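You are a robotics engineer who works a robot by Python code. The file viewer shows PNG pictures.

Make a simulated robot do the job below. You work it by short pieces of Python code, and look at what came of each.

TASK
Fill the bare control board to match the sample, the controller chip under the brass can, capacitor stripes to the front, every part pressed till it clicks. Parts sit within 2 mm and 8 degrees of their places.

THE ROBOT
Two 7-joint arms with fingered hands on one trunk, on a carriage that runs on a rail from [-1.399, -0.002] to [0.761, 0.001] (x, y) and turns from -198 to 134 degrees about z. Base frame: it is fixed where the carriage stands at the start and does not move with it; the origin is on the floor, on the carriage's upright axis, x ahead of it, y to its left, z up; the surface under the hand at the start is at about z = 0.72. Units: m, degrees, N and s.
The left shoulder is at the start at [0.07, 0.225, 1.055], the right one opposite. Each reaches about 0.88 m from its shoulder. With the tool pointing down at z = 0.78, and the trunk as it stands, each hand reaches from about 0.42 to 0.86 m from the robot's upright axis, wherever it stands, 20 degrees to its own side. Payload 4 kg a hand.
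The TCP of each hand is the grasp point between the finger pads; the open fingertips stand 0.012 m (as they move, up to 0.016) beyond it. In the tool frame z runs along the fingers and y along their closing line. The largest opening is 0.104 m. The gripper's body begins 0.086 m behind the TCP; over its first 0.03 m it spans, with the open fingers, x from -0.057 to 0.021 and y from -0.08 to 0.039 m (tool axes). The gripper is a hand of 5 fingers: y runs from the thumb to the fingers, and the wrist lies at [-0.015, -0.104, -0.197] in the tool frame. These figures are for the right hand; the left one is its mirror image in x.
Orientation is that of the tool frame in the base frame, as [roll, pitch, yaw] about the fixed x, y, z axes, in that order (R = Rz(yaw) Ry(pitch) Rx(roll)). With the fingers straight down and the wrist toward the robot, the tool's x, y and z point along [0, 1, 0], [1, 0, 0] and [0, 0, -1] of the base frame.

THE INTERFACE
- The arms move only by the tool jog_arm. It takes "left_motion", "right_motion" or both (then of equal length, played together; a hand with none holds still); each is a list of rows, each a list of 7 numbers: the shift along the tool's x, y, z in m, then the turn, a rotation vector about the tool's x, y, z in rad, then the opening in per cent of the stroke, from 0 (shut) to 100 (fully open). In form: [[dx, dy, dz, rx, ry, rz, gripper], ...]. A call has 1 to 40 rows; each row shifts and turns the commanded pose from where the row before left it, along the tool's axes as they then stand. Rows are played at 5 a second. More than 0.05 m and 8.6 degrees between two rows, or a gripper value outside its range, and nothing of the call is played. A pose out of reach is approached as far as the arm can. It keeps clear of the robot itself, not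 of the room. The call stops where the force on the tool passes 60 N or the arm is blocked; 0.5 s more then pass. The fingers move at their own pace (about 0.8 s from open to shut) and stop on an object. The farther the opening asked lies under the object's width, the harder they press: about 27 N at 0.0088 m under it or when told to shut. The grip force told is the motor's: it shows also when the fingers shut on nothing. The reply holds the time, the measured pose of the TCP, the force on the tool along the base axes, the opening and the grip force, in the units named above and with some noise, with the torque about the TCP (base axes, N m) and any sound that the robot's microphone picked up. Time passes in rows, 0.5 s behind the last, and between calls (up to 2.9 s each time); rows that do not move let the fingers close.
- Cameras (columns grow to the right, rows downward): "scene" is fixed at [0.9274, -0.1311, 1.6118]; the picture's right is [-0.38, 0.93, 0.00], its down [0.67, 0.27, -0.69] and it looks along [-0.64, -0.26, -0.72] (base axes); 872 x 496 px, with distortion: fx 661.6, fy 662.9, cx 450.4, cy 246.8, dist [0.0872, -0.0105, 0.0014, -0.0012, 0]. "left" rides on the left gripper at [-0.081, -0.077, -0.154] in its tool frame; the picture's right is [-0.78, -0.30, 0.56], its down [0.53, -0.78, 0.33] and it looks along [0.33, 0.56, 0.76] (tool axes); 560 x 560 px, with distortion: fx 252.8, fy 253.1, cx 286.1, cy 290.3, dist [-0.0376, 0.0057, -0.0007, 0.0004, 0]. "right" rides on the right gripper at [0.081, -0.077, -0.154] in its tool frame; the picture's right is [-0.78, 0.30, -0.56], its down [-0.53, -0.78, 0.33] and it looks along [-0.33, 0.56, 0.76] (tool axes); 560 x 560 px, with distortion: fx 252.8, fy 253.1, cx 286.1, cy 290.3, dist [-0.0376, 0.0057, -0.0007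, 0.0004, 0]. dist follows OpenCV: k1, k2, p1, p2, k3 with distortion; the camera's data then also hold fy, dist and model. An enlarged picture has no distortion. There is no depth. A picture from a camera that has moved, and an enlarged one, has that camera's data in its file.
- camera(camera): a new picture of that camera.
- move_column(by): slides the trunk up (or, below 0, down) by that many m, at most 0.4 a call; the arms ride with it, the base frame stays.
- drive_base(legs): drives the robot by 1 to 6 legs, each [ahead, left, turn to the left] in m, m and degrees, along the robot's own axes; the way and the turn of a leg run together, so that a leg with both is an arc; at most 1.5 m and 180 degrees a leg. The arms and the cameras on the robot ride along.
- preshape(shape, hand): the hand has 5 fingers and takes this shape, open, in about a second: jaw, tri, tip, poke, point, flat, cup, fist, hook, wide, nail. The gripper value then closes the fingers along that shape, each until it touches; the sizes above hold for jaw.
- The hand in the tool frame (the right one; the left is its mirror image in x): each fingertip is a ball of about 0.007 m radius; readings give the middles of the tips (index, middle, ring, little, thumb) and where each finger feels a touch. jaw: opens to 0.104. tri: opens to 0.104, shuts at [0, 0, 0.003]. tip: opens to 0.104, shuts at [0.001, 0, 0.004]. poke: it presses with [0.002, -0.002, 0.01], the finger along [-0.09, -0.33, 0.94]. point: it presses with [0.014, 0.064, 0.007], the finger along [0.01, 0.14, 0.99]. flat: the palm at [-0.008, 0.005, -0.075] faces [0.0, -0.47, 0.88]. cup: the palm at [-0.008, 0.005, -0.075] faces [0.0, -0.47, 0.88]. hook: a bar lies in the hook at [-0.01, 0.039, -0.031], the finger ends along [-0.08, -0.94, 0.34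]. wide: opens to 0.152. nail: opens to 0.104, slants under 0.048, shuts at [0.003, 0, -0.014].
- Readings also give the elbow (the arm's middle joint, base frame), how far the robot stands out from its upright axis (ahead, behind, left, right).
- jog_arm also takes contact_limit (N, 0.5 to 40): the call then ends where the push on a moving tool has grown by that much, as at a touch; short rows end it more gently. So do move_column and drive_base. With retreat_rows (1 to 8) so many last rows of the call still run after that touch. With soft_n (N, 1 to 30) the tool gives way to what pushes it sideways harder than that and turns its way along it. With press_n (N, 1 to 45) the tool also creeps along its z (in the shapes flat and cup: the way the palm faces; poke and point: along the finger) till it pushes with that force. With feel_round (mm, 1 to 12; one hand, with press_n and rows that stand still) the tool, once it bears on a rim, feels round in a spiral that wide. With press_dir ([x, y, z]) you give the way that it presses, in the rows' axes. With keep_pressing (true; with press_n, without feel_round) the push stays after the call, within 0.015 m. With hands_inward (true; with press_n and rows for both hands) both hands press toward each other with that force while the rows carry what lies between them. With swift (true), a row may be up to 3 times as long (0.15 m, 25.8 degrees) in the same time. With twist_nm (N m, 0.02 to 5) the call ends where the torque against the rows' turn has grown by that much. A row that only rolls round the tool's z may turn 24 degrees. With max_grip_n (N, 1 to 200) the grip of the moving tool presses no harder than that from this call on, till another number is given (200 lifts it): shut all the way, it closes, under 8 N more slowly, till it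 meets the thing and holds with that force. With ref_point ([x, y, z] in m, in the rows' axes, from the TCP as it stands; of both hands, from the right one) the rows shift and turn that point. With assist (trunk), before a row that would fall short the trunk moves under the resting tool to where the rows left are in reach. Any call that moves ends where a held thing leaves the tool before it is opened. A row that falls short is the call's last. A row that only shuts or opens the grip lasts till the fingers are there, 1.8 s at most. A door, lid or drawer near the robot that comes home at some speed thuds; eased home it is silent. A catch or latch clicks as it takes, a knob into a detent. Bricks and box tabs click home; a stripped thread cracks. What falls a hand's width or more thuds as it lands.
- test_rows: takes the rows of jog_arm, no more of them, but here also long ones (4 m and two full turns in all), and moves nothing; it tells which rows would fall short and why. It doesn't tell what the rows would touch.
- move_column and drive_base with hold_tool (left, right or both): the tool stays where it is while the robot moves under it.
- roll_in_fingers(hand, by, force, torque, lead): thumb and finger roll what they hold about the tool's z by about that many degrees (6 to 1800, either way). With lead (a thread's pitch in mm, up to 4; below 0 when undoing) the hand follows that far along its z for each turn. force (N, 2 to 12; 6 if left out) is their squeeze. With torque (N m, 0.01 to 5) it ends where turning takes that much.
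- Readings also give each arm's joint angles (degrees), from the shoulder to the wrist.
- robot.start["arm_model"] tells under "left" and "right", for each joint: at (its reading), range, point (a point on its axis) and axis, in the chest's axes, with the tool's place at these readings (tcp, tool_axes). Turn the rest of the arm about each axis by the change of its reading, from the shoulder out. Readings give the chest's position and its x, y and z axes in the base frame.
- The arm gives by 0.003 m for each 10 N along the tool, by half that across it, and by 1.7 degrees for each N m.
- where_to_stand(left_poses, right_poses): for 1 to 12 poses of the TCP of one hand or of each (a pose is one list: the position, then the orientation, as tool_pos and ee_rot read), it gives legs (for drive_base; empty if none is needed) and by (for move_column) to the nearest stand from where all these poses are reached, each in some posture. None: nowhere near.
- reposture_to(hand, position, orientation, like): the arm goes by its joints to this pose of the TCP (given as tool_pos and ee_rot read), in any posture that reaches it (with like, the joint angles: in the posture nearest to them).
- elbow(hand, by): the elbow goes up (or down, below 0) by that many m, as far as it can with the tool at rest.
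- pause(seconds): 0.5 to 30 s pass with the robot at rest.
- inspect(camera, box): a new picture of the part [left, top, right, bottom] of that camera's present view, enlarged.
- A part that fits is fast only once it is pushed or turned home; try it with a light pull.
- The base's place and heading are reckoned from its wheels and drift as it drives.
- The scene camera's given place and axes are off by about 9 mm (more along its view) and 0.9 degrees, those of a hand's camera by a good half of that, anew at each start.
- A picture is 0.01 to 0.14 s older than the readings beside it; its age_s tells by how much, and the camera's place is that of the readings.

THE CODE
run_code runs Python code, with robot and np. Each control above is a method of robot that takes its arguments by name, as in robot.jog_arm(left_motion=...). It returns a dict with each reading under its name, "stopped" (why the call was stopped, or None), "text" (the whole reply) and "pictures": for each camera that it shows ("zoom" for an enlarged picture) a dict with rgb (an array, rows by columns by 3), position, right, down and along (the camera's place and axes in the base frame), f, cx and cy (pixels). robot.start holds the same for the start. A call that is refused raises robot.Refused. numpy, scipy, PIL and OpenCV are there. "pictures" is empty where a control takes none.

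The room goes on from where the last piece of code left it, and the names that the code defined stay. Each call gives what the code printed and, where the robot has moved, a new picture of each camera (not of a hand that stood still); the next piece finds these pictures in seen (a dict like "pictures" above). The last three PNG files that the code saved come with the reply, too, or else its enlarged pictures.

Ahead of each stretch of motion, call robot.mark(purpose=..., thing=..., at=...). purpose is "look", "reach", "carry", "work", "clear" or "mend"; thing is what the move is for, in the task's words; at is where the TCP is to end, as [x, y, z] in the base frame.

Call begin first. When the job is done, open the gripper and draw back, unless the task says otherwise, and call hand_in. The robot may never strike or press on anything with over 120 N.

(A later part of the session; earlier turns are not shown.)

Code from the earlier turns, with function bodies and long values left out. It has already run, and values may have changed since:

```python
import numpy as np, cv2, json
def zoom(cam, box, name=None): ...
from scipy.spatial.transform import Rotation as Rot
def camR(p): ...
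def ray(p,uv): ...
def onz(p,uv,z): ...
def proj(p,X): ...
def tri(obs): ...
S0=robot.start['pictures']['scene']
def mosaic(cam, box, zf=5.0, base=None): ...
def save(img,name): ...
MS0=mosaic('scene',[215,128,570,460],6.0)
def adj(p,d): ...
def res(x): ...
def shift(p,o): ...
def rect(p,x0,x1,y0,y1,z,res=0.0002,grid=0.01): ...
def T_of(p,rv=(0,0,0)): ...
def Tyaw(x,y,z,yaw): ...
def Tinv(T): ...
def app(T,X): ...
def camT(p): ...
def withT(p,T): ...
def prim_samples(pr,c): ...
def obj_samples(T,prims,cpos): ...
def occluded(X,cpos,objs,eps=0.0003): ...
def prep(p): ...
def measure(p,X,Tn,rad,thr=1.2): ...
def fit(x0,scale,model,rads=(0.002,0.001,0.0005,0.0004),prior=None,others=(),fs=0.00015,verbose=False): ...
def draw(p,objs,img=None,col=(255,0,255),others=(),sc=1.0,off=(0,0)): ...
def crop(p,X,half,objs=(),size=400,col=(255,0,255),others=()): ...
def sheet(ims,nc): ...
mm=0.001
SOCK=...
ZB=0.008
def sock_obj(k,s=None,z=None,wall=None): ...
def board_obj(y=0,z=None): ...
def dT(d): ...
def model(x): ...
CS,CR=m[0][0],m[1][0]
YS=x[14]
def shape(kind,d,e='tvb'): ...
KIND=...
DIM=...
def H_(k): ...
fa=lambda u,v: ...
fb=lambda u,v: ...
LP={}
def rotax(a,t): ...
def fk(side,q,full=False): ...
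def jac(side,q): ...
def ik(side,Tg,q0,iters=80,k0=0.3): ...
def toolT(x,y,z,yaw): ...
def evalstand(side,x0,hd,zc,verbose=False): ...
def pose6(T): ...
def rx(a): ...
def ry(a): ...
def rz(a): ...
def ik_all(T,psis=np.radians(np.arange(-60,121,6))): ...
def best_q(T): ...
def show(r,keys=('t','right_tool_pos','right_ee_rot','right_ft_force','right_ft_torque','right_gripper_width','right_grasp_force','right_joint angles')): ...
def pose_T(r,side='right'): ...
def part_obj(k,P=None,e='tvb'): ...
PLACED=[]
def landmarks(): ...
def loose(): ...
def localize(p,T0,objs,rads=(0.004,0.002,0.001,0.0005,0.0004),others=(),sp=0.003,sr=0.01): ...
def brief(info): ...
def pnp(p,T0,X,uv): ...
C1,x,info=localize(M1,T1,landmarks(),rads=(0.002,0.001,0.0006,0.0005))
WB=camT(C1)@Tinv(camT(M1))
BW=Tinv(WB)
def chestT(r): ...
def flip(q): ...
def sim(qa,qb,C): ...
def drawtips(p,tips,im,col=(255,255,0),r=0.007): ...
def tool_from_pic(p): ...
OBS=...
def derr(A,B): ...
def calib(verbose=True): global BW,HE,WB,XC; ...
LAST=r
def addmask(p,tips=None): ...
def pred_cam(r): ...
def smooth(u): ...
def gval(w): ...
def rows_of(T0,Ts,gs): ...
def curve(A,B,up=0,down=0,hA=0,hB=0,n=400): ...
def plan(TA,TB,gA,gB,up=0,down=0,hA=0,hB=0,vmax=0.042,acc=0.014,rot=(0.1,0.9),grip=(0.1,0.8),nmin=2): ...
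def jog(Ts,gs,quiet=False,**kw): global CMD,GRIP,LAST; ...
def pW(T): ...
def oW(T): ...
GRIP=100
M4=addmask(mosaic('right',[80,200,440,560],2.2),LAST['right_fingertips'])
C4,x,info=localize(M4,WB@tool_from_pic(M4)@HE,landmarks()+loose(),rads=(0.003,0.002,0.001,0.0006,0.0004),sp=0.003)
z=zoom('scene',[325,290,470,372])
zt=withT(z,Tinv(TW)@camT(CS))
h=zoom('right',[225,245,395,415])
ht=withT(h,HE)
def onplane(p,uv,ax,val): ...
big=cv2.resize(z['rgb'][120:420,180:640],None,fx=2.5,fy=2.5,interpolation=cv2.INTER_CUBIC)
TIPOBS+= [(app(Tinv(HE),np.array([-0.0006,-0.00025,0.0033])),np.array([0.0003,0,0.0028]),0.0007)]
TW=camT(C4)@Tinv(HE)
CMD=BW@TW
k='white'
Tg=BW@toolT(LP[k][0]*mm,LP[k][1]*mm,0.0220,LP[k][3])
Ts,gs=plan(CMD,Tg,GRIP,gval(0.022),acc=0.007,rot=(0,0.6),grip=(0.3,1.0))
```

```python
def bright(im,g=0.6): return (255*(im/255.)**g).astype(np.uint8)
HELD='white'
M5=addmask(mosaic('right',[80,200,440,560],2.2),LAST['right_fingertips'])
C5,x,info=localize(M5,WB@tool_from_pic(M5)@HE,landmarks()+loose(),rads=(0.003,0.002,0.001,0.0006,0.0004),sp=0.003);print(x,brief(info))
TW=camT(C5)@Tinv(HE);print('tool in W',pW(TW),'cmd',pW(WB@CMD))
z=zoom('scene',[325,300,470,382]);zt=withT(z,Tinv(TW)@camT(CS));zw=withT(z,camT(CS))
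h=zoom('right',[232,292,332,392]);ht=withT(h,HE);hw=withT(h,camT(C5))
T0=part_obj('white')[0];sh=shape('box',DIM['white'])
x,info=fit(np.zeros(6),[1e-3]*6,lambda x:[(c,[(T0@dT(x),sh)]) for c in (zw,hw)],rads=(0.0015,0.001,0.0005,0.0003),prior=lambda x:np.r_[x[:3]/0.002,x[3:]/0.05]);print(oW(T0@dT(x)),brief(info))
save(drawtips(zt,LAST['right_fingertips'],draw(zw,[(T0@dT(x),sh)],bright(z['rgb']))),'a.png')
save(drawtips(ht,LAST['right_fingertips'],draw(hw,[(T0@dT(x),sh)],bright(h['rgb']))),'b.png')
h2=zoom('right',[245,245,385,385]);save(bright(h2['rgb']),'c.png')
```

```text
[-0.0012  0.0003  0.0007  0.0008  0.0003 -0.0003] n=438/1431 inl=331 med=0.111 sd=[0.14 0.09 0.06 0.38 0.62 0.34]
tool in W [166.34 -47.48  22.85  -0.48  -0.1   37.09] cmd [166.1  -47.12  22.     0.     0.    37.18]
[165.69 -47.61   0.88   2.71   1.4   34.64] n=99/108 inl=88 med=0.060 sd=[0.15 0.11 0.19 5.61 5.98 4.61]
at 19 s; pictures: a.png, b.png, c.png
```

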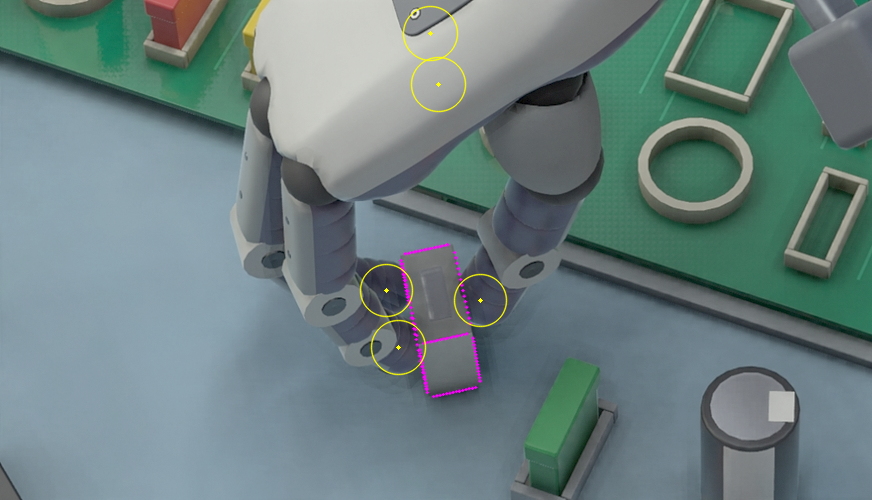

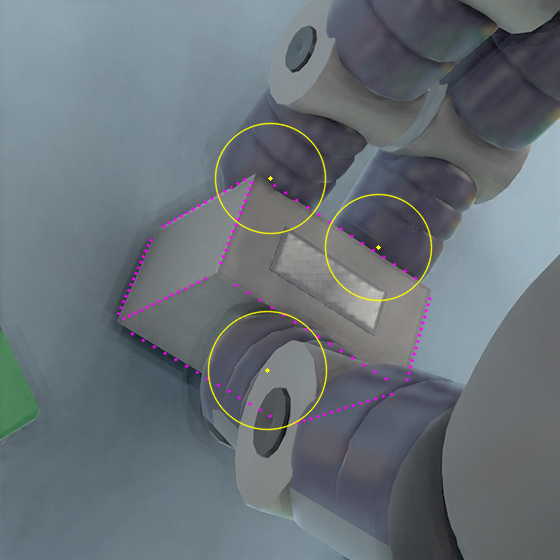

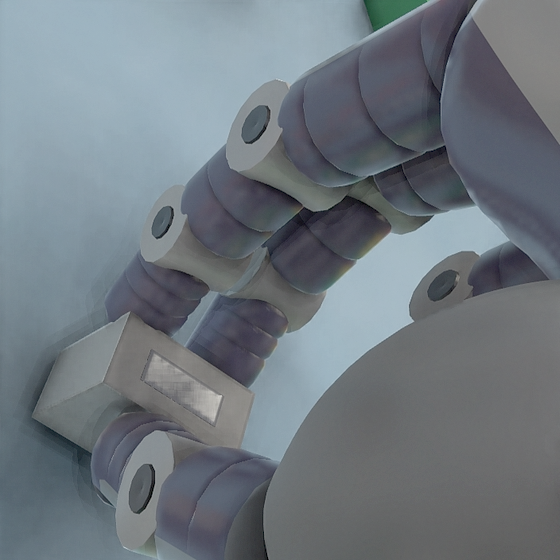

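```python
INH=Tinv(TW)@T0@dT(x);print(pW(Tinv(INH)))
h2t=withT(h2,HE)
for n,a,b in (('thumb joint',(531,270),(143,491)),('index dip',(370,348),(162,222)),('index pip',(334,306),(256,124))):
    X,e=tri([(zt,np.array(a,float)),(h2t,np.array(b,float))]);print(n,np.round(X*1000,1),e)
print('middle dip',onplane(h2t,(283,283),0,-0.0095)*1000,'index dip c',onplane(h2t,(200,245),0,0.0085)*1000,'middle pip hub',onplane(zt,(272,259),0,-0.002)*1000)
lib3=r'''
def finger_spheres(w):
    a=w*500+6.2;b=w*500+7;t=np.clip((29-w*1000)/15,-1,1.5)
    ch=[([(8.5,a,4),(9,a+9+2*t,-11),(10,a+15+5*t,-35),(10,31,-78)],(6.5,7.5,8.5,9)),
        ([(-9,a,3),(-9,a+12+2*t,-10),(-10,a+27+4*t,-32),(-11,33,-78)],(6.5,7.5,8.5,9)),
        ([(0.7,-b,2.5),(0.5,-b-11-2*t,-18),(0,-b-15-4*t,-46),(-5,-30,-85)],(7,8.5,11,17)),
        ([(-25,-8,-57),(-27,2,-42),(-28,25,-45)],(6.5,7.5,8.5)),([(-36,-8,-62),(-42,2,-50),(-46,20,-55)],(6.5,7.5,8.5))]
    S=[];nm=[]
    for (pts,rs),name in zip(ch,('index','middle','thumb','ring','little')):
        pts=np.array(pts,float)
        for i in range(len(pts)-1):
            for s in np.linspace(0,1,6)[:-1]:
                S.append(np.r_[pts[i]*(1-s)+pts[i+1]*s,rs[i]*(1-s)+rs[i+1]*s]);nm.append(name)
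    S.append([81,-72,-150,35]);nm.append('camera');S.append([-15,-104,-197,60]);nm.append('wrist');S.append([-15,-10,-100,42]);nm.append('palm')
    return np.array(S)*mm,nm
def solid(k):
    if k=='toroid': return shape('box',DIM[k])+[dict(k='box',L=0.031,W=0.009,z0=0.008,z1=0.039)]
    if KIND[k]=='hs': return shape('box',DIM[k][:3])
    return shape(KIND[k],DIM[k])
def seat(k): return Tyaw(SOCK[k][0]*mm,SOCK[k][1]*mm,ZB,0)
def obstacles(skip=()):
    O={}
    for k in LP:
        if k in skip or k==HELD:continue
        O[k]=(seat(k) if k in PLACED else part_obj(k)[0],solid(k))
    for k,s in SOCK.items():
        O['S_'+k]=(T_of((0,YS,0))@seat(k),solid(k))
        if len(s)==4:
            w=0.0016 if k=='can' else 0.002;L,W=s[2]*mm,s[3]*mm;h=0.004 if k=='can' else 0.006
            O['rim_'+k]=(seat(k),[dict(k='box',L=w,W=W,z0=0,z1=h,o=(g*(L-w)/2,0)) for g in(1,-1)]+[dict(k='box',L=L,W=w,z0=0,z1=h,o=(0,g*(W-w)/2)) for g in(1,-1)])
        else: O['rim_'+k]=(seat(k),[dict(k='cyl',r=s[2]/2*mm,z0=0,z1=0.006)])
    O['sign']=(T_of((0,-0.273,0)),[dict(k='box',L=0.142,W=0.004,z0=0,z1=0.077)])
    O['mat']=(T_of((0,-0.093,0)),[dict(k='box',L=0.616,W=0.38,z0=-0.012,z1=0)])
    O['table']=(T_of((-0.3,-0.2,0)),[dict(k='box',L=1.3,W=0.62,z0=-0.05,z1=-0.012)])
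    O['board']=(np.eye(4),[dict(k='box',L=0.264,W=0.174,z0=0,z1=ZB)]);O['sboard']=(T_of((0,YS,0)),[dict(k='box',L=0.25,W=0.16,z0=0,z1=ZB)])
    O['units']=(T_of((-0.57,-0.37,0)),[dict(k='box',L=0.44,W=0.19,z0=-0.012,z1=0.17)])
    return O
def sdist(X,T,prims):
    A=app(Tinv(T),X);d=np.full(len(X),9.)
    for pr in prims:
        B=A-np.r_[pr.get('o',(0,0)),(pr['z0']+pr['z1'])/2];h=(pr['z1']-pr['z0'])/2
        q=abs(B)-[pr['L']/2,pr['W']/2,h] if pr['k']=='box' else np.c_[np.hypot(B[:,0],B[:,1])-pr['r'],abs(B[:,2])-h]
        d=np.minimum(d,np.linalg.norm(np.maximum(q,0),axis=1)+np.minimum(q.max(1),0))
    return d
def clearance(Ts,ws,held=None,skip=(),top=4,sub=4,frm=0):
    """Ts: tool poses in W; ws: openings (m); held=(k,INH)"""
    X=[];R=[];N=[];I=[]
    for i in range(len(Ts)):
        for s in (np.linspace(0,1,sub+1)[:-1] if i<len(Ts)-1 else [0]):
            T=Ts[i].copy();w=ws[i]
            if s>0:
                D=Tinv(Ts[i])@Ts[i+1];T=T@T_of(D[:3,3]*s,Rot.from_matrix(D[:3,:3]).as_rotvec()*s);w=ws[i]*(1-s)+ws[i+1]*s
            S,nm=finger_spheres(w);X.append(app(T,S[:,:3]));R.append(S[:,3]);N+=nm;I+=[i+s]*len(S)
            if held and i+s>=frm:
                k,H=held;d=DIM[k]
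                pp=[(a*d[0]*mm/2,b*d[1]*mm/2,0) for a in(-1,-.5,0,.5,1) for b in(-1,0,1)] if KIND[k]!='cyl' else [(d[0]*mm/2*np.cos(a),d[0]*mm/2*np.sin(a),0) for a in np.arange(0,6.28,0.52)]
                X.append(app(T@H,np.array(pp)));R.append(np.zeros(len(pp)));N+=['part']*len(pp);I+=[i+s]*len(pp)
    X=np.vstack(X);R=np.concatenate(R);out=[]
    for k,(T,pr) in obstacles(skip).items():
        d=sdist(X,T,pr)-R;j=d.argmin();out.append((round(float(d[j])*1000,1),k,N[j],round(float(I[j]),2)))
    return sorted(out)[:top]
'''
open('lib3.py','w').write(lib3);exec(lib3)
print(onz(CS,proj(S0,onz(S0,(404,141),0.72))*0+proj(MS0,onz(S0,(404,141),0.72)),-0.012))
Tg=BW@T_of((0,0,0.012))@seat('white')@Tinv(INH);CMD=BW@TW
Ts,gs=plan(CMD,Tg,0,0,up=0.012,down=0.004,hA=0.07,hB=0.05)
print(len(Ts));print(np.array([pW(WB@T) for T in Ts]))
print(clearance([WB@T for T in [CMD]+Ts],[0.014]*(len(Ts)+1),('white',INH),frm=1,top=6))
print(robot.test_rows(right_motion=rows_of(CMD,Ts,gs))['text'])
```

```text
[ 0.07  0.78 21.96 -3.25 -1.38  2.52]
thumb joint [  8.7 -22.6 -17.6] [array([-0.3, -0.6]), array([-1.1, -0.1])]
index dip [ 17.5  21.5 -11.7] [array([0.2, 0.3]), array([0.5, 0. ])]
index pip [ 19.5  29.6 -36.1] [array([0., 0.]), array([0.1, 0. ])]
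middle dip [[ -9.5     25.7765 -10.3639]] index dip c [[ 8.5    23.0756 -9.7728]] middle pip hub [[ -2.      41.4633 -31.2192]]
[[-0.358  -0.2749 -0.012 ]]
11
[[166.34 -47.48  32.47  -0.48  -0.1   37.09]
 [158.68 -45.57  53.75  -0.48  -0.1   37.04]
 [127.79 -37.89  72.1   -0.79  -0.15  33.55]
 [ 88.86 -28.2   81.36  -1.28  -0.27  27.93]
 [ 49.03 -18.29  85.05  -1.84  -0.47  21.29]
 [  9.04  -8.33  84.85  -2.38  -0.75  14.46]
 [-30.77   1.57  80.88  -2.84  -1.05   8.3 ]
 [-67.18  10.63  72.51  -3.15  -1.3    3.88]
 [-91.16  16.6   60.77  -3.25  -1.38   2.52]
 [-99.85  18.76  47.46  -3.25  -1.38   2.52]
 [-99.93  18.78  41.96  -3.25  -1.38   2.52]]
[(6.0, 'rim_white', 'part', 11.0), (9.8, 'mat', 'part', 1.0), (12.0, 'board', 'part', 11.0), (19.4, 'greenfilm', 'thumb', 0.0), (20.1, 'rim_buzzer', 'part', 11.0), (21.4, 'rim_bluerelay', 'thumb', 11.0)]
every row is in reach
right fingertips at the last pose, as now bent (base frame): [[0.14, -0.374, 0.773], [0.123, -0.374, 0.772], [0.105, -0.353, 0.833], [0.094, -0.352, 0.839], [0.132, -0.35, 0.773]]
at 19 s; pictures: scene
```

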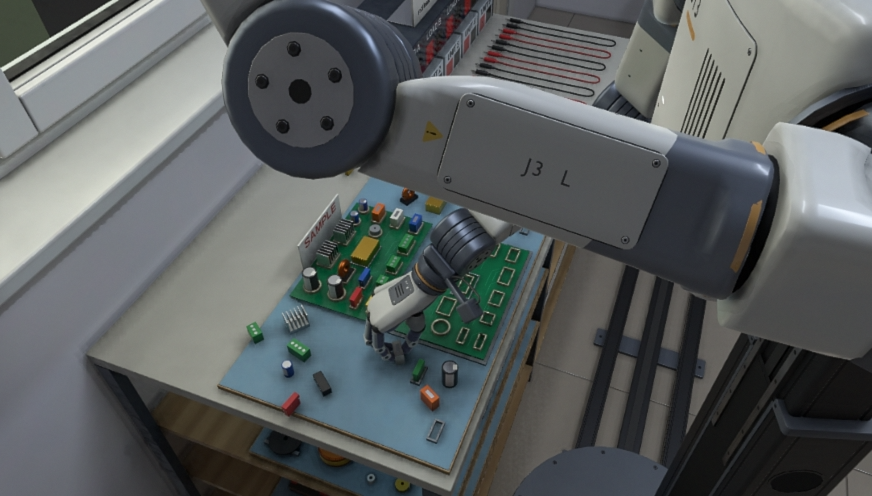

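```python
lib3=lib3.replace("(0.5,-b-11-2*t,-18),(0,-b-15-4*t,-46)","(0.5,-b-11+1.5*t,-18),(0,-b-15-2*t,-46)").replace("(9,a+9+2*t,-11),(10,a+15+5*t,-35)","(9,a+9+0.5*t,-11),(10,a+15+2*t,-35)").replace("(-9,a+12+2*t,-10),(-10,a+27+4*t,-32)","(-9,a+12+1*t,-10),(-10,a+27+1.5*t,-32)")
open('lib3.py','w').write(lib3);exec(lib3)
robot.mark(purpose='carry',thing='white relay',at=list((BW@seat('white')@Tinv(INH))[:3,3]))
r=jog(Ts,gs)
M6=addmask(mosaic('right',[60,200,440,560],2.2),LAST['right_fingertips'])
C6,x,info=localize(M6,WB@tool_from_pic(M6)@HE,landmarks()+loose(),rads=(0.003,0.002,0.001,0.0006,0.0004),sp=0.003);print(x,brief(info))
TW=camT(C6)@Tinv(HE);print('tool in W',pW(TW),'cmd',pW(WB@CMD))
u=proj(S0,app(BW,TW[:3,3]))[0];print(u)
z=zoom('scene',[int(u[0]-72),int(u[1]-41),int(u[0]+73),int(u[1]+41)]);zt=withT(z,Tinv(TW)@camT(CS));zw=withT(z,camT(CS))
h=zoom('right',[222,292,322,392]);ht=withT(h,HE);hw=withT(h,camT(C6))
T0=TW@INH
for cams in ((hw,),(zw,hw)):
    x,info=fit(np.zeros(6),[1e-3]*6,lambda x:[(c,[(T0@dT(x),sh)]) for c in cams],rads=(0.001,0.0005,0.0003),prior=lambda x:np.r_[x[:3]/0.002,x[3:]/0.05]);print(oW(T0@dT(x)),brief(info))
print('pred',oW(T0))
save(draw(zw,[(T0@dT(x),sh),sock_obj('white')],bright(z['rgb'])),'a.png')
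save(draw(hw,[(T0@dT(x),sh)]+landmarks()[:19],bright(h['rgb'])),'b.png')
save(draw(C6,landmarks()+loose()),'c.png')
```

```text
t: 22.1
right_tool_pos: [0.1308, -0.3615, 0.7761]
right_ee_rot: [176.8, -1.3, 2.6]
right_ft_force: [-0.6, 0.6, -0.5]
right_ft_torque: [-0.01, -0.03, 0.01]
right_gripper_width: 0.0107
right_grasp_force: 14.9
right_fingertips: [[0.0073, 0.0118, 0.0044], [-0.0096, 0.0125, 0.0038], [-0.0253, -0.0036, -0.0655], [-0.037, -0.0058, -0.0716], [-0.0005, -0.0116, 0.0027]]
right_touch: [[0.0084, 0.0078, 0.0029], [-0.0095, 0.0067, 0.0035], -, -, [0.0004, -0.0067, 0.003]]
right_joint angles: [-44.8, 33.2, -5.1, 111.6, -18.2, -33.4, 63.1]
right joints allow a turn about the tool's z of: [70.0, -310.0]
meas-cmd mm [-1.3  0.1  0.2] deg [0.03 0.1  0.07] stopped: None
[ 0.0003  0.0002 -0.0005  0.0001 -0.0022  0.0019] n=808/1623 inl=623 med=0.127 sd=[0.07 0.08 0.05 0.29 0.25 0.24]
tool in W [-100.5    18.11   42.53   -3.15   -1.2     2.55] cmd [-99.93  18.78  41.96  -3.25  -1.38   2.52]
[498.3458 236.3341]
[-101.17   16.61   19.91   -0.64    0.62   -0.84] n=43/54 inl=43 med=0.066 sd=[0.28 0.37 0.66 8.7  6.78 9.33]
[-101.21   16.79   19.95   -0.4     0.83   -0.52] n=93/108 inl=77 med=0.076 sd=[0.15 0.13 0.23 5.8  5.55 6.69]
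pred [-100.64   17.36   20.56    0.09    0.18    0.04]
at 22 s; pictures: scene, right, a.png, b.png, c.png
```

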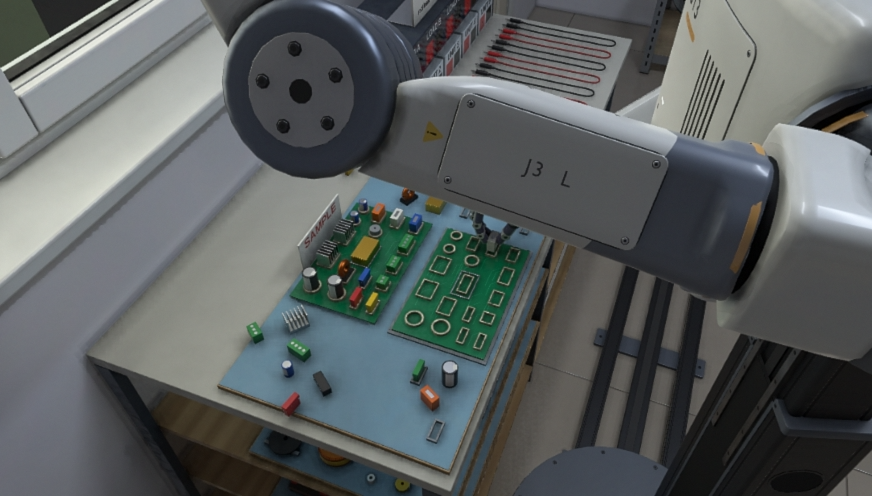

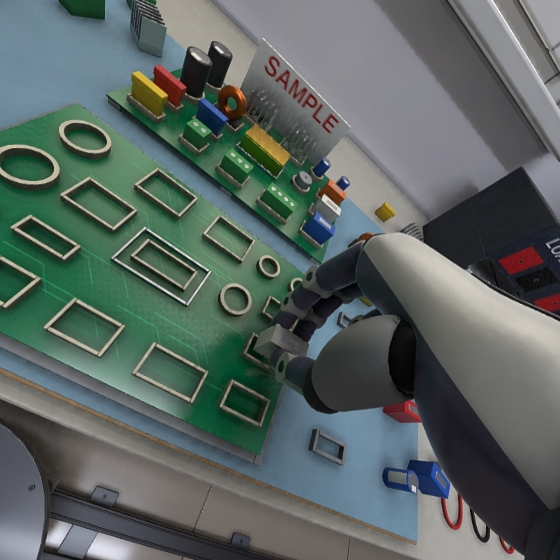

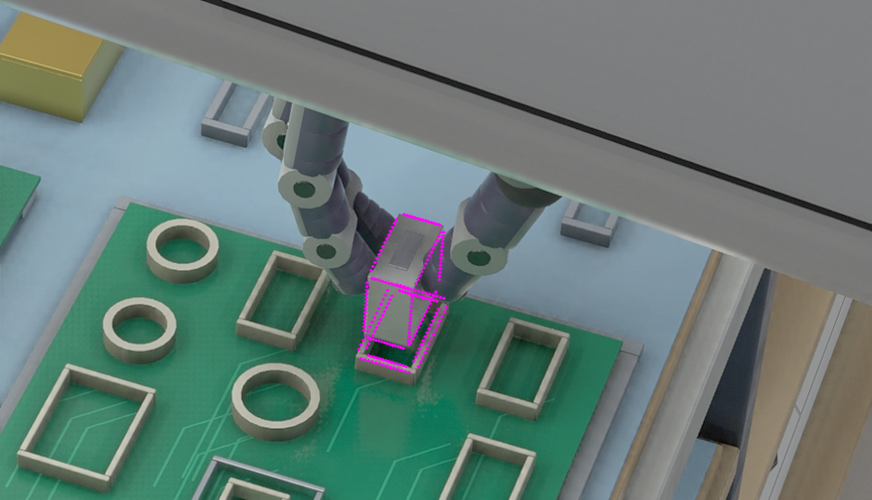

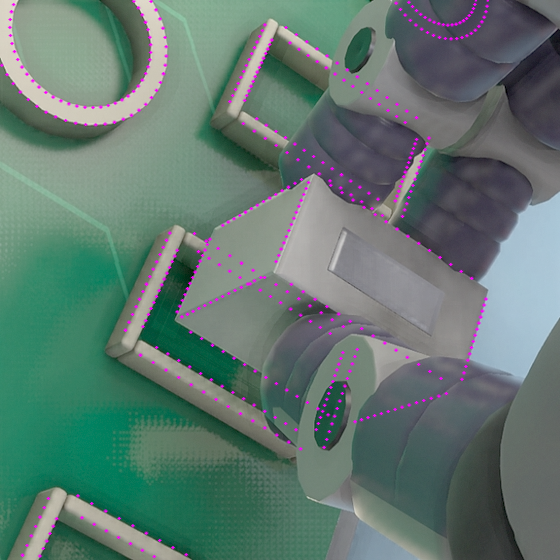

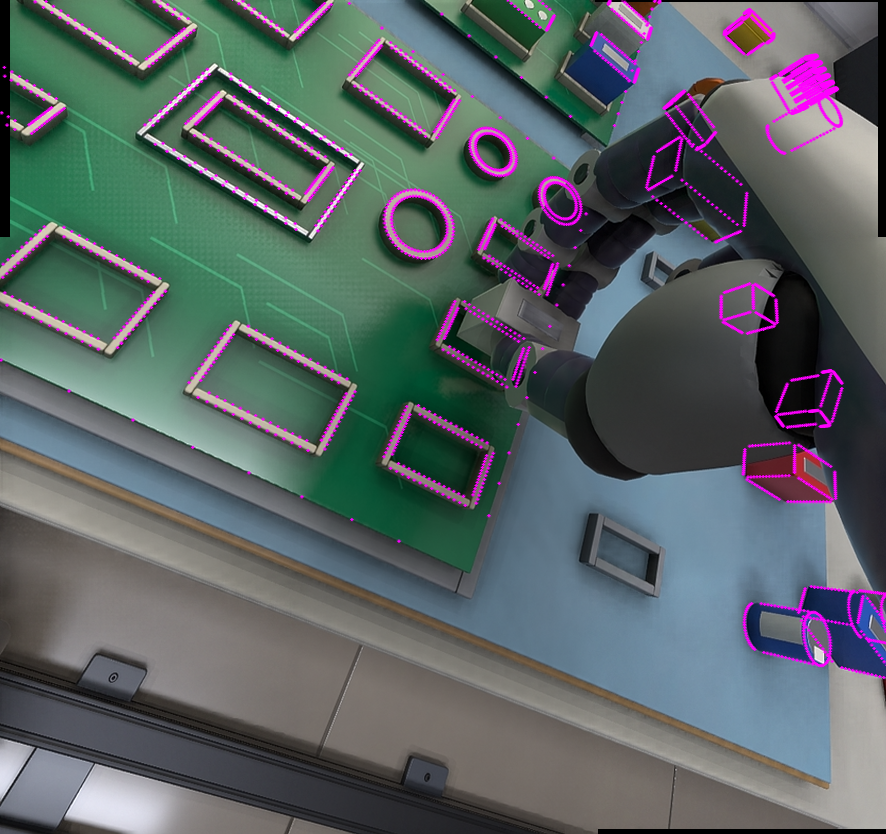

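```python
OBS.append(dict(st=1,C=camT(C6),T=[tool_from_pic(M6),pose_T(LAST)]))
TP=T0@dT(x);INH=Tinv(TW)@TP;CMD=BW@TW
Tg=BW@T_of((0,0,0.0078))@seat('white')@Tinv(INH)
Ts,gs=plan(CMD,Tg,0,0,acc=0.003,rot=(0,1));print(len(Ts))
r=jog(Ts,gs)
def scene_zoom(X):
    u=proj(S0,app(camT(S0)@Tinv(camT(CS)),X))[0];l=int(np.clip(u[0]-72,0,872-145));t=int(np.clip(u[1]-41,0,496-82))
    return withT(zoom('scene',[l,t,l+145,t+82]),camT(CS))
M7=addmask(mosaic('right',[60,200,440,560],2.2),LAST['right_fingertips'])
C7,x,info=localize(M7,WB@tool_from_pic(M7)@HE,landmarks()+loose(),rads=(0.003,0.002,0.001,0.0006,0.0004),sp=0.003);print(x,brief(info))
TW=camT(C7)@Tinv(HE);print('tool in W',pW(TW),'cmd',pW(WB@CMD))
zw=scene_zoom(TW[:3,3])
h=zoom('right',[222,292,322,392]);hw=withT(h,camT(C7))
T0=TW@INH
for cams in ((hw,),(zw,hw)):
    x,info=fit(np.zeros(6),[1e-3]*6,lambda x:[(c,[(T0@dT(x),sh)]) for c in cams],rads=(0.001,0.0005,0.0003),prior=lambda x:np.r_[x[:3]/0.002,x[3:]/0.05]);print(oW(T0@dT(x)),brief(info))
print('pred',oW(T0))
save(sheet([crop(zw,T0[:3,3]+[0,0,0.008],0.025,[],size=560),crop(zw,T0[:3,3]+[0,0,0.008],0.025,[(T0@dT(x),sh),sock_obj('white')],size=560)],2),'a.png')
save(draw(hw,[(T0@dT(x),sh)]+landmarks()[:19],bright(h['rgb'])),'b.png')
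```

```text
3
t: 23.1
right_tool_pos: [0.1326, -0.3608, 0.772]
right_ee_rot: [177.3, -2.2, 3.2]
right_ft_force: [-0.8, 0.8, -0.5]
right_ft_torque: [0.03, 0.03, 0.04]
right_gripper_width: 0.0107
right_grasp_force: 15.4
right_fingertips: [[0.0073, 0.0118, 0.0044], [-0.0096, 0.0125, 0.0038], [-0.0253, -0.0036, -0.0655], [-0.037, -0.0058, -0.0716], [-0.0005, -0.0116, 0.0027]]
right_touch: [[0.008, 0.0082, 0.0034], [-0.0081, 0.0073, 0.0029], -, -, [0.0, -0.0069, 0.0029]]
right_joint angles: [-44.6, 33.7, -5.4, 110.6, -17.2, -31.9, 63.3]
right joints allow a turn about the tool's z of: [70.0, -300.0]
meas-cmd mm [ 0.3  0.5 -0.3] deg [ 0.09 -0.13  0.12] stopped: None
[-0.0016 -0.0004 -0.0004 -0.0008  0.0006 -0.0003] n=804/1619 inl=592 med=0.138 sd=[0.07 0.08 0.05 0.32 0.26 0.25]
tool in W [-99.8   20.04  38.12  -2.8   -2.11   3.02] cmd [-99.63  19.17  38.4   -2.79  -2.05   3.07]
[-100.19   18.64   15.37   -0.25   -0.29   -0.24] n=43/54 inl=42 med=0.067 sd=[0.28 0.38 0.67 9.05 6.9  9.62]
[-100.14   18.92   15.66   -0.1    -0.1     0.22] n=93/108 inl=77 med=0.095 sd=[0.14 0.14 0.22 5.9  5.44 6.75]
pred [-100.15   18.87   15.53   -0.     -0.07   -0.05]
at 23 s; pictures: scene, right, a.png, b.png
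```

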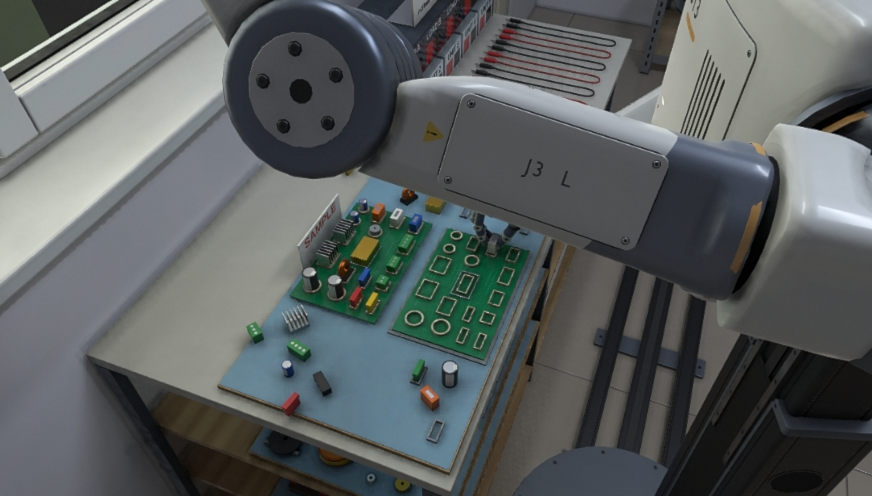

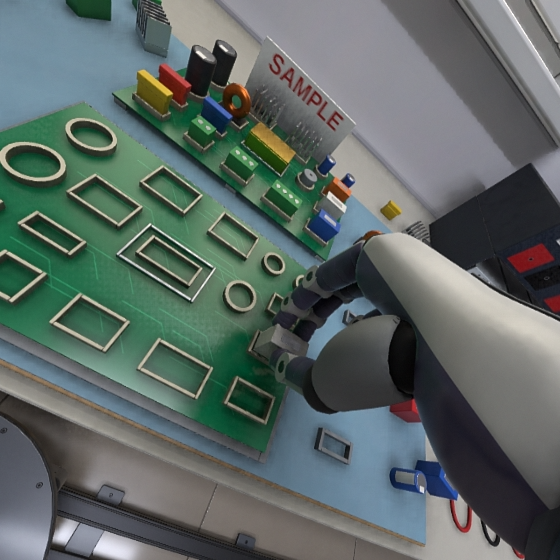

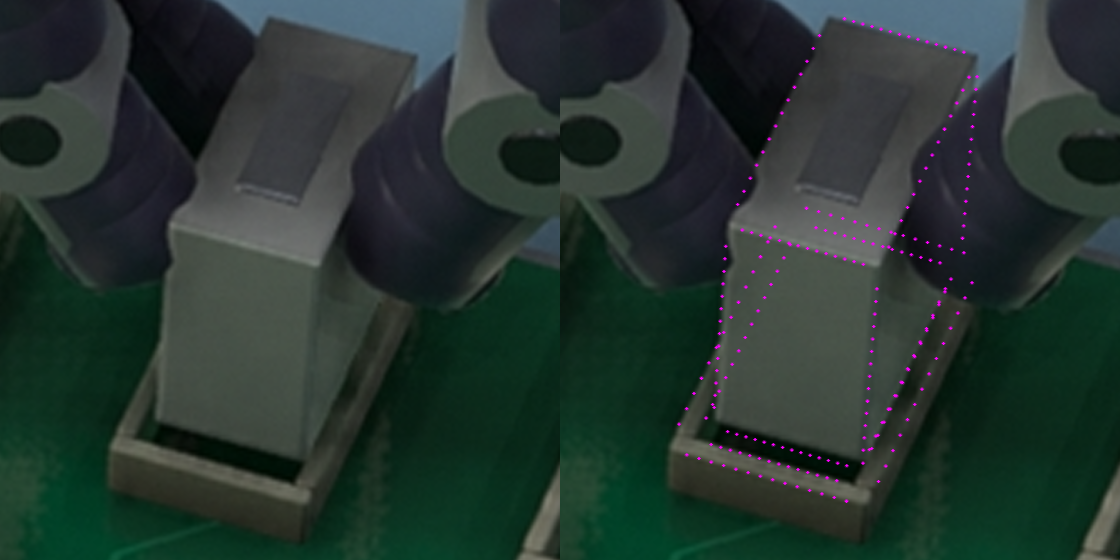

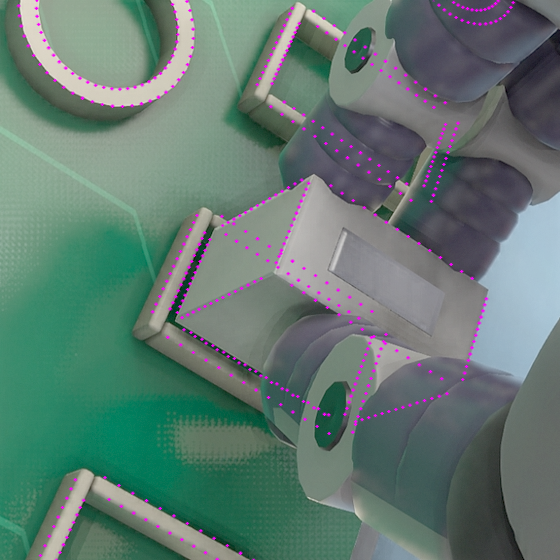

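```python
OBS.append(dict(st=1,C=camT(C7),T=[tool_from_pic(M7),pose_T(LAST)]))
TP=T0@dT(x);TP[1,3]-=0.0001;INH=Tinv(TW)@TP;CMD=BW@TW
at=lambda k,dz,dx=0,dy=0:BW@T_of((dx,dy,dz))@seat(k)@Tinv(INH)
Ts=[at('white',z) for z in (0.0072,0.006,0.0045,0.003,0.0015,0.0,-0.001)]
robot.mark(purpose='work',thing='white relay into its socket',at=list(at('white',0)[:3,3]))
r=jog(Ts,[0]*len(Ts),contact_limit=3)
def look(k,show_=True,both=True,hb=[222,292,322,392]):
    global TW,TP,CW,HW,ZW
    M=addmask(mosaic('right',[60,200,440,560],2.2),LAST['right_fingertips'])
    CW,x,info=localize(M,WB@tool_from_pic(M)@HE,landmarks()+loose(),rads=(0.003,0.002,0.001,0.0006,0.0004),sp=0.003)
    TW=camT(CW)@Tinv(HE);print('tool in W',pW(TW),'cmd',pW(WB@CMD),brief(info))
    ZW=scene_zoom(TW[:3,3]);HW=withT(zoom('right',hb),camT(CW))
    T0=TW@INH;sh=shape(KIND[k],DIM[k]);rim=obstacles()['rim_'+k]
    print('pred',oW(T0))
    for cams in ((HW,),(ZW,HW)):
        x,info=fit(np.zeros(6),[1e-3]*6,lambda x:[(c,[(T0@dT(x),sh)]) for c in cams],rads=(0.001,0.0005,0.0003),prior=lambda x:np.r_[x[:3]/0.002,x[3:]/0.05],others=[rim] if KIND[k]!='cyl' else []);print(oW(T0@dT(x)),brief(info))
    TP=T0@dT(x)
    if show_:
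        save(sheet([bright(crop(ZW,T0[:3,3]+[0,0,0.008],0.028,[(TP,sh)],size=560)),draw(HW,[(TP,sh),sock_obj(k)],bright(HW['rgb']))],2),'a.png')
look('white')
```

```text
t: 25.3
right_tool_pos: [0.1329, -0.3606, 0.7642]
right_ee_rot: [177.3, -2.1, 3.2]
right_ft_force: [0.3, -0.3, -1.2]
right_ft_torque: [0.02, -0.02, 0.0]
right_gripper_width: 0.0107
right_grasp_force: 15.2
right_fingertips: [[0.0073, 0.0118, 0.0044], [-0.0096, 0.0125, 0.0038], [-0.0253, -0.0036, -0.0655], [-0.037, -0.0058, -0.0716], [-0.0005, -0.0116, 0.0027]]
right_touch: [[0.0073, 0.0074, 0.0027], [-0.0088, 0.0072, 0.0035], -, -, [0.0004, -0.008, 0.0029]]
right_joint angles: [-43.8, 32.9, -5.7, 109.2, -17.7, -31.2, 63.1]
right joints allow a turn about the tool's z of: [70.0, -310.0]
heard: snap
stopped in row 7 (right hand): the force on the tool changed by as much as was asked; the commanded pose now lies on the row's line, as far along as the tool got
meas-cmd mm [0.5 0.6 0.8] deg [-0.02 -0.06  0.39] stopped: stopped in row 7 (right hand): the force on the tool changed by as much as was asked; the commanded pose now lies on the row's line, as far along as the tool got
tool in W [-99.57  19.14  30.79  -2.76  -2.09   3.01] cmd [-99.62  19.17  29.47  -2.69  -2.02   2.8 ] n=775/1615 inl=563 med=0.147 sd=[0.07 0.08 0.05 0.32 0.26 0.27]
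pred [-99.92  17.94   8.32  -0.07  -0.07   0.21]
[-100.28   17.99    8.34   -0.42    0.72   -0.13] n=32/39 inl=30 med=0.066 sd=[ 0.58  0.82  0.91 17.27 11.34 10.87]
[-100.52   18.01    7.95   -0.16    1.09   -0.55] n=68/79 inl=57 med=0.143 sd=[ 0.23  0.3   0.25 11.92  7.69  7.81]
at 25 s; pictures: scene, right, a.png
```

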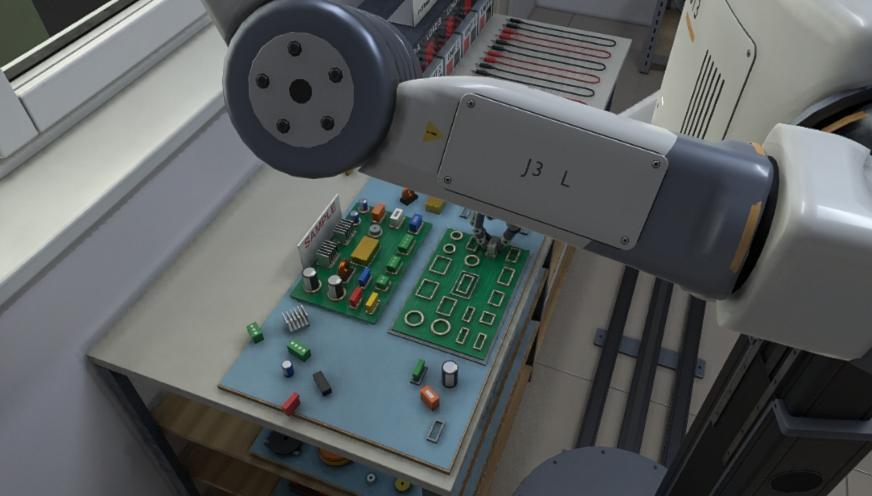

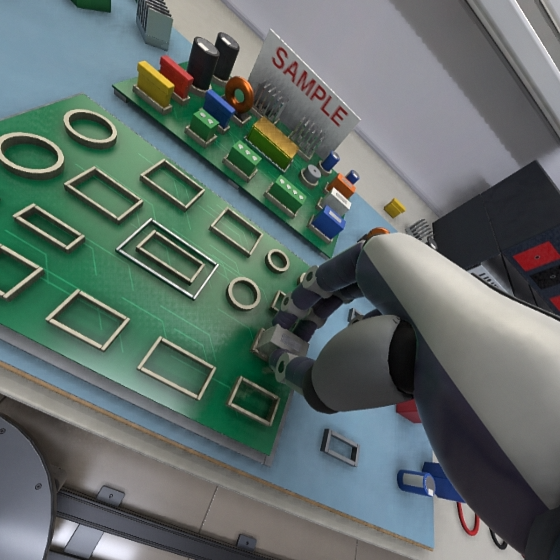

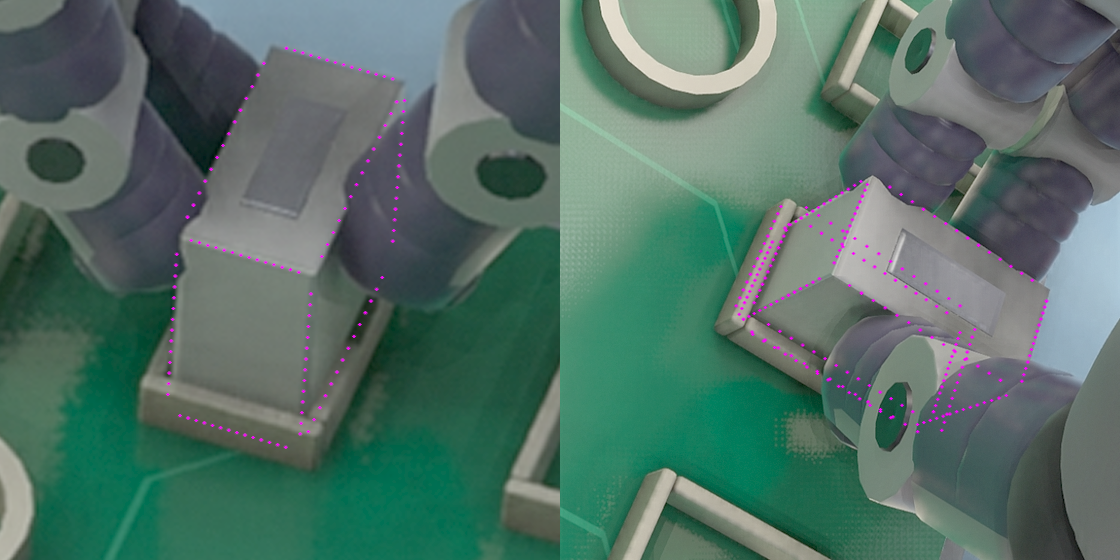

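```python
CMD=BW@TW;T00=CMD.copy()
Ts=[T_of((0,0,z))@T00 for z in (0.0008,0.0016,0.0024)]
r=jog(Ts,[0]*3,contact_limit=3)
look('white')
```

```text
t: 26.2
right_tool_pos: [0.132, -0.3599, 0.7686]
right_ee_rot: [177.3, -2.2, 3.2]
right_ft_force: [0.2, -0.1, -1.6]
right_ft_torque: [0.01, 0.04, -0.02]
right_gripper_width: 0.0107
right_grasp_force: 15.1
right_fingertips: [[0.0073, 0.0118, 0.0044], [-0.0096, 0.0125, 0.0038], [-0.0253, -0.0036, -0.0655], [-0.037, -0.0058, -0.0716], [-0.0005, -0.0116, 0.0027]]
right_touch: [[0.0082, 0.0083, 0.0032], [-0.009, 0.0063, 0.0029], -, -, [0.0006, -0.0073, 0.003]]
right_joint angles: [-44.0, 33.1, -5.6, 109.6, -17.5, -31.4, 63.0]
right joints allow a turn about the tool's z of: [70.0, -310.0]
meas-cmd mm [-0.4  1.4  1.5] deg [ 0.05 -0.09  0.18] stopped: None
tool in W [-99.41  19.26  31.53  -3.04  -2.16   3.02] cmd [-99.57  19.14  33.19  -2.76  -2.09   3.01] n=776/1616 inl=449 med=0.203 sd=[0.08 0.08 0.06 0.32 0.29 0.27]
pred [-99.73  17.95   9.07  -0.34  -0.15   0.21]
[-100.25   18.08    9.06   -0.46    1.15   -0.16] n=33/40 inl=30 med=0.067 sd=[ 0.56  0.81  0.9  17.43 11.1  10.7 ]
[-100.21   18.35    9.84   -0.29    1.4    -0.89] n=66/79 inl=44 med=0.145 sd=[ 0.23  0.28  0.25 11.35  8.06  8.58]
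at 26 s; pictures: scene, a.png
```

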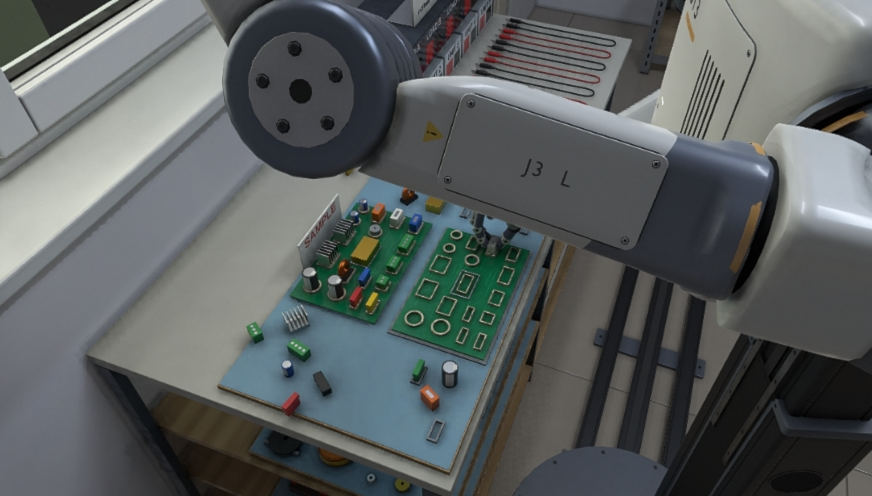

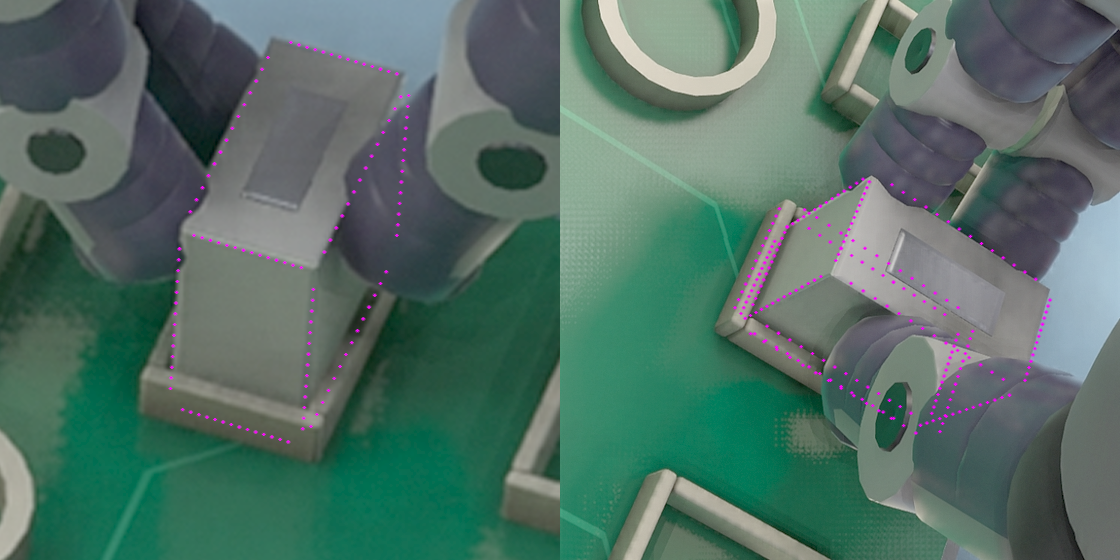

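```python
Ts=[T_of((0,0,z))@T00 for z in (0.0014,0.0005,-0.0003,-0.0010)]
r=jog(Ts,[0]*4,contact_limit=4)
def board_pose(p,extra=()):
    objs=[sock_obj(k) for k in SOCK if k not in PLACED and k!=HELD]+[board_obj()]
    x,info=fit(np.zeros(6),[1e-3]*6,lambda x:[(p,[(dT(x)@T,s) for T,s in objs])],rads=(0.0015,0.0008,0.0004),prior=lambda x:np.r_[x[:2]/0.002,x[2]/0.0003,x[3:5]/0.003,x[5]/0.02]);return x,info
MB=withT(mosaic('scene',[385,222,535,365],5),camT(CS))
x,info=board_pose(MB);print(np.round(x[:3]*1000,2),np.round(np.degrees(x[3:]),2),brief(info))
look('white')
```

```text
t: 27.1
right_tool_pos: [0.1335, -0.3618, 0.7642]
right_ee_rot: [177.3, -2.1, 3.1]
right_ft_force: [-0.4, -0.5, 0.3]
right_ft_torque: [0.01, 0.02, -0.04]
right_gripper_width: 0.011
right_grasp_force: 14.6
right_fingertips: [[0.0095, 0.0122, 0.0027], [-0.0088, 0.0109, 0.004], [-0.0253, -0.0036, -0.0655], [-0.037, -0.0058, -0.0716], [-0.0005, -0.0116, 0.0027]]
right_touch: [[0.0084, 0.0075, 0.0035], [-0.0095, 0.0073, 0.0029], -, -, [0.0005, -0.0073, 0.0034]]
right_joint angles: [-43.8, 32.9, -5.7, 109.1, -17.7, -31.1, 63.0]
right joints allow a turn about the tool's z of: [70.0, -310.0]
meas-cmd mm [ 1.1 -0.5  0.5] deg [0.05 0.01 0.08] stopped: None
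[0.07 0.12 0.15] [-0.01  0.03 -0.06] n=822/840 inl=755 med=0.059 sd=[0.17 0.06 0.21 0.6  0.45 0.26]
tool in W [-99.79  18.92  30.79  -2.76  -2.04   2.93] cmd [-99.57  19.14  29.79  -2.76  -2.09   3.01] n=774/1615 inl=551 med=0.147 sd=[0.07 0.08 0.05 0.33 0.26 0.28]
pred [-100.16   17.71    8.32   -0.07   -0.02    0.13]
[-100.38   17.95    8.31   -0.29    0.87    0.03] n=32/40 inl=29 med=0.055 sd=[ 0.57  0.79  0.88 17.09 11.1  10.8 ]
[-100.55   18.      8.04   -0.03    1.13   -0.35] n=65/80 inl=56 med=0.110 sd=[ 0.23  0.31  0.25 11.9   7.35  7.93]
at 27 s; pictures: scene, a.png
```

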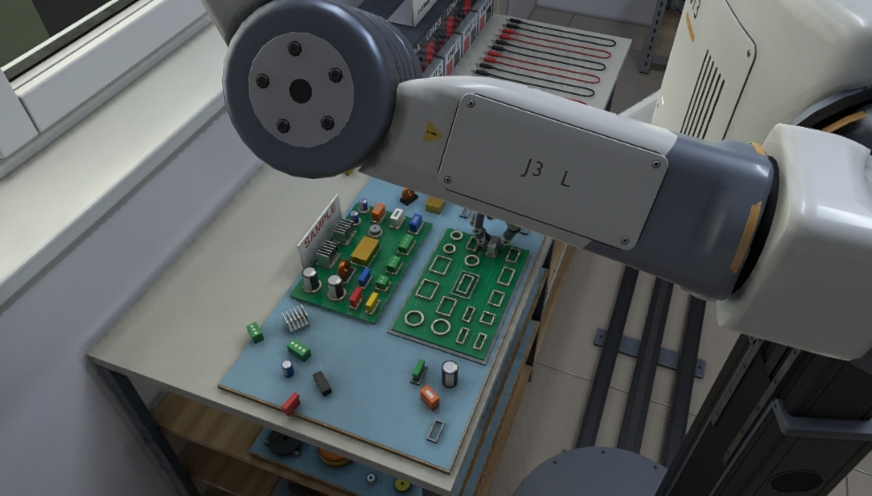

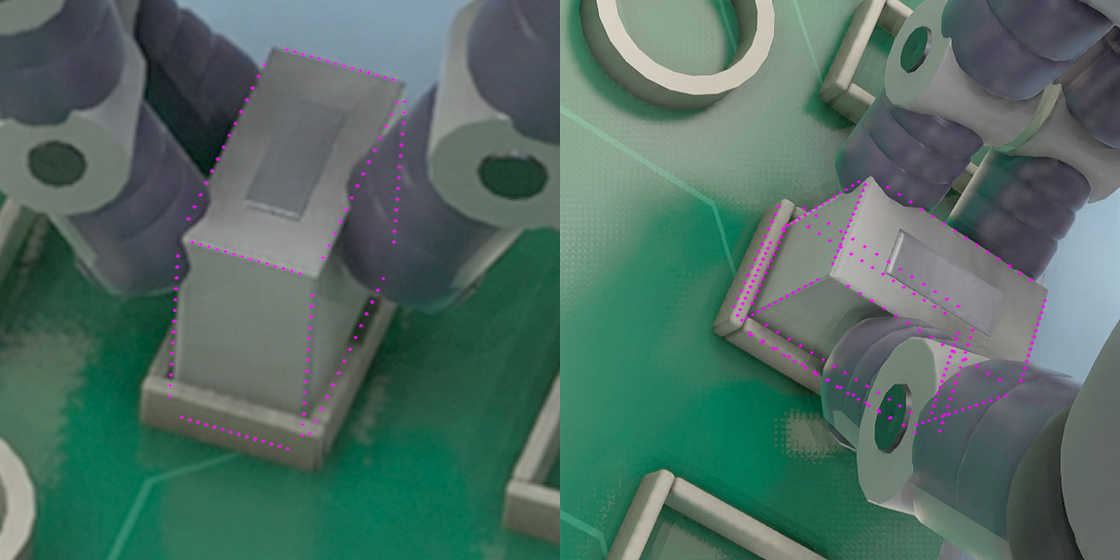

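```python
ims=[]
for k,hh in (('cap1',0.0403),('cap2',0.0403),('scap1',0.0263),('scap2',0.0263)):
    s=SOCK[k];X=np.array([s[0]*mm,s[1]*mm+YS])
    for c in (CS,CR):
        ims.append(cv2.resize(rect(c,X[0]-0.015,X[0]+0.015,X[1]-0.015,X[1]+0.015,ZB+hh,res=0.0001,grid=0),(300,300)))
for k,hh in (('cap1',0.0403),('cap2',0.0403),('scap1',0.0263),('scap2',0.0263)):
    X=LP[k][:2]*mm
    for c in (CS,C4 if X[0]>0 else C1):
        ims.append(cv2.resize(rect(c,X[0]-0.015,X[0]+0.015,X[1]-0.015,X[1]+0.015,hh,res=0.0001,grid=0),(300,300)))
for im in ims: cv2.drawMarker(im,(150,150),(255,0,0),cv2.MARKER_CROSS,14)
save(sheet(ims,4),'a.png')
ims=[]
for k in ('bluerelay','t4','t3','t2','buzzer','redfilm'):
    s=SOCK[k];X=np.array([s[0]*mm,s[1]*mm+YS])
    ims.append(cv2.resize(rect(CR,X[0]-0.02,X[0]+0.02,X[1]-0.02,X[1]+0.02,ZB+H_(k)+0.0003,res=0.0001,grid=0),(400,400)))
for im in ims: cv2.drawMarker(im,(200,200),(255,0,0),cv2.MARKER_CROSS,14)
save(sheet(ims,3),'b.png')
```

```text
at 27 s; pictures: a.png, b.png
```

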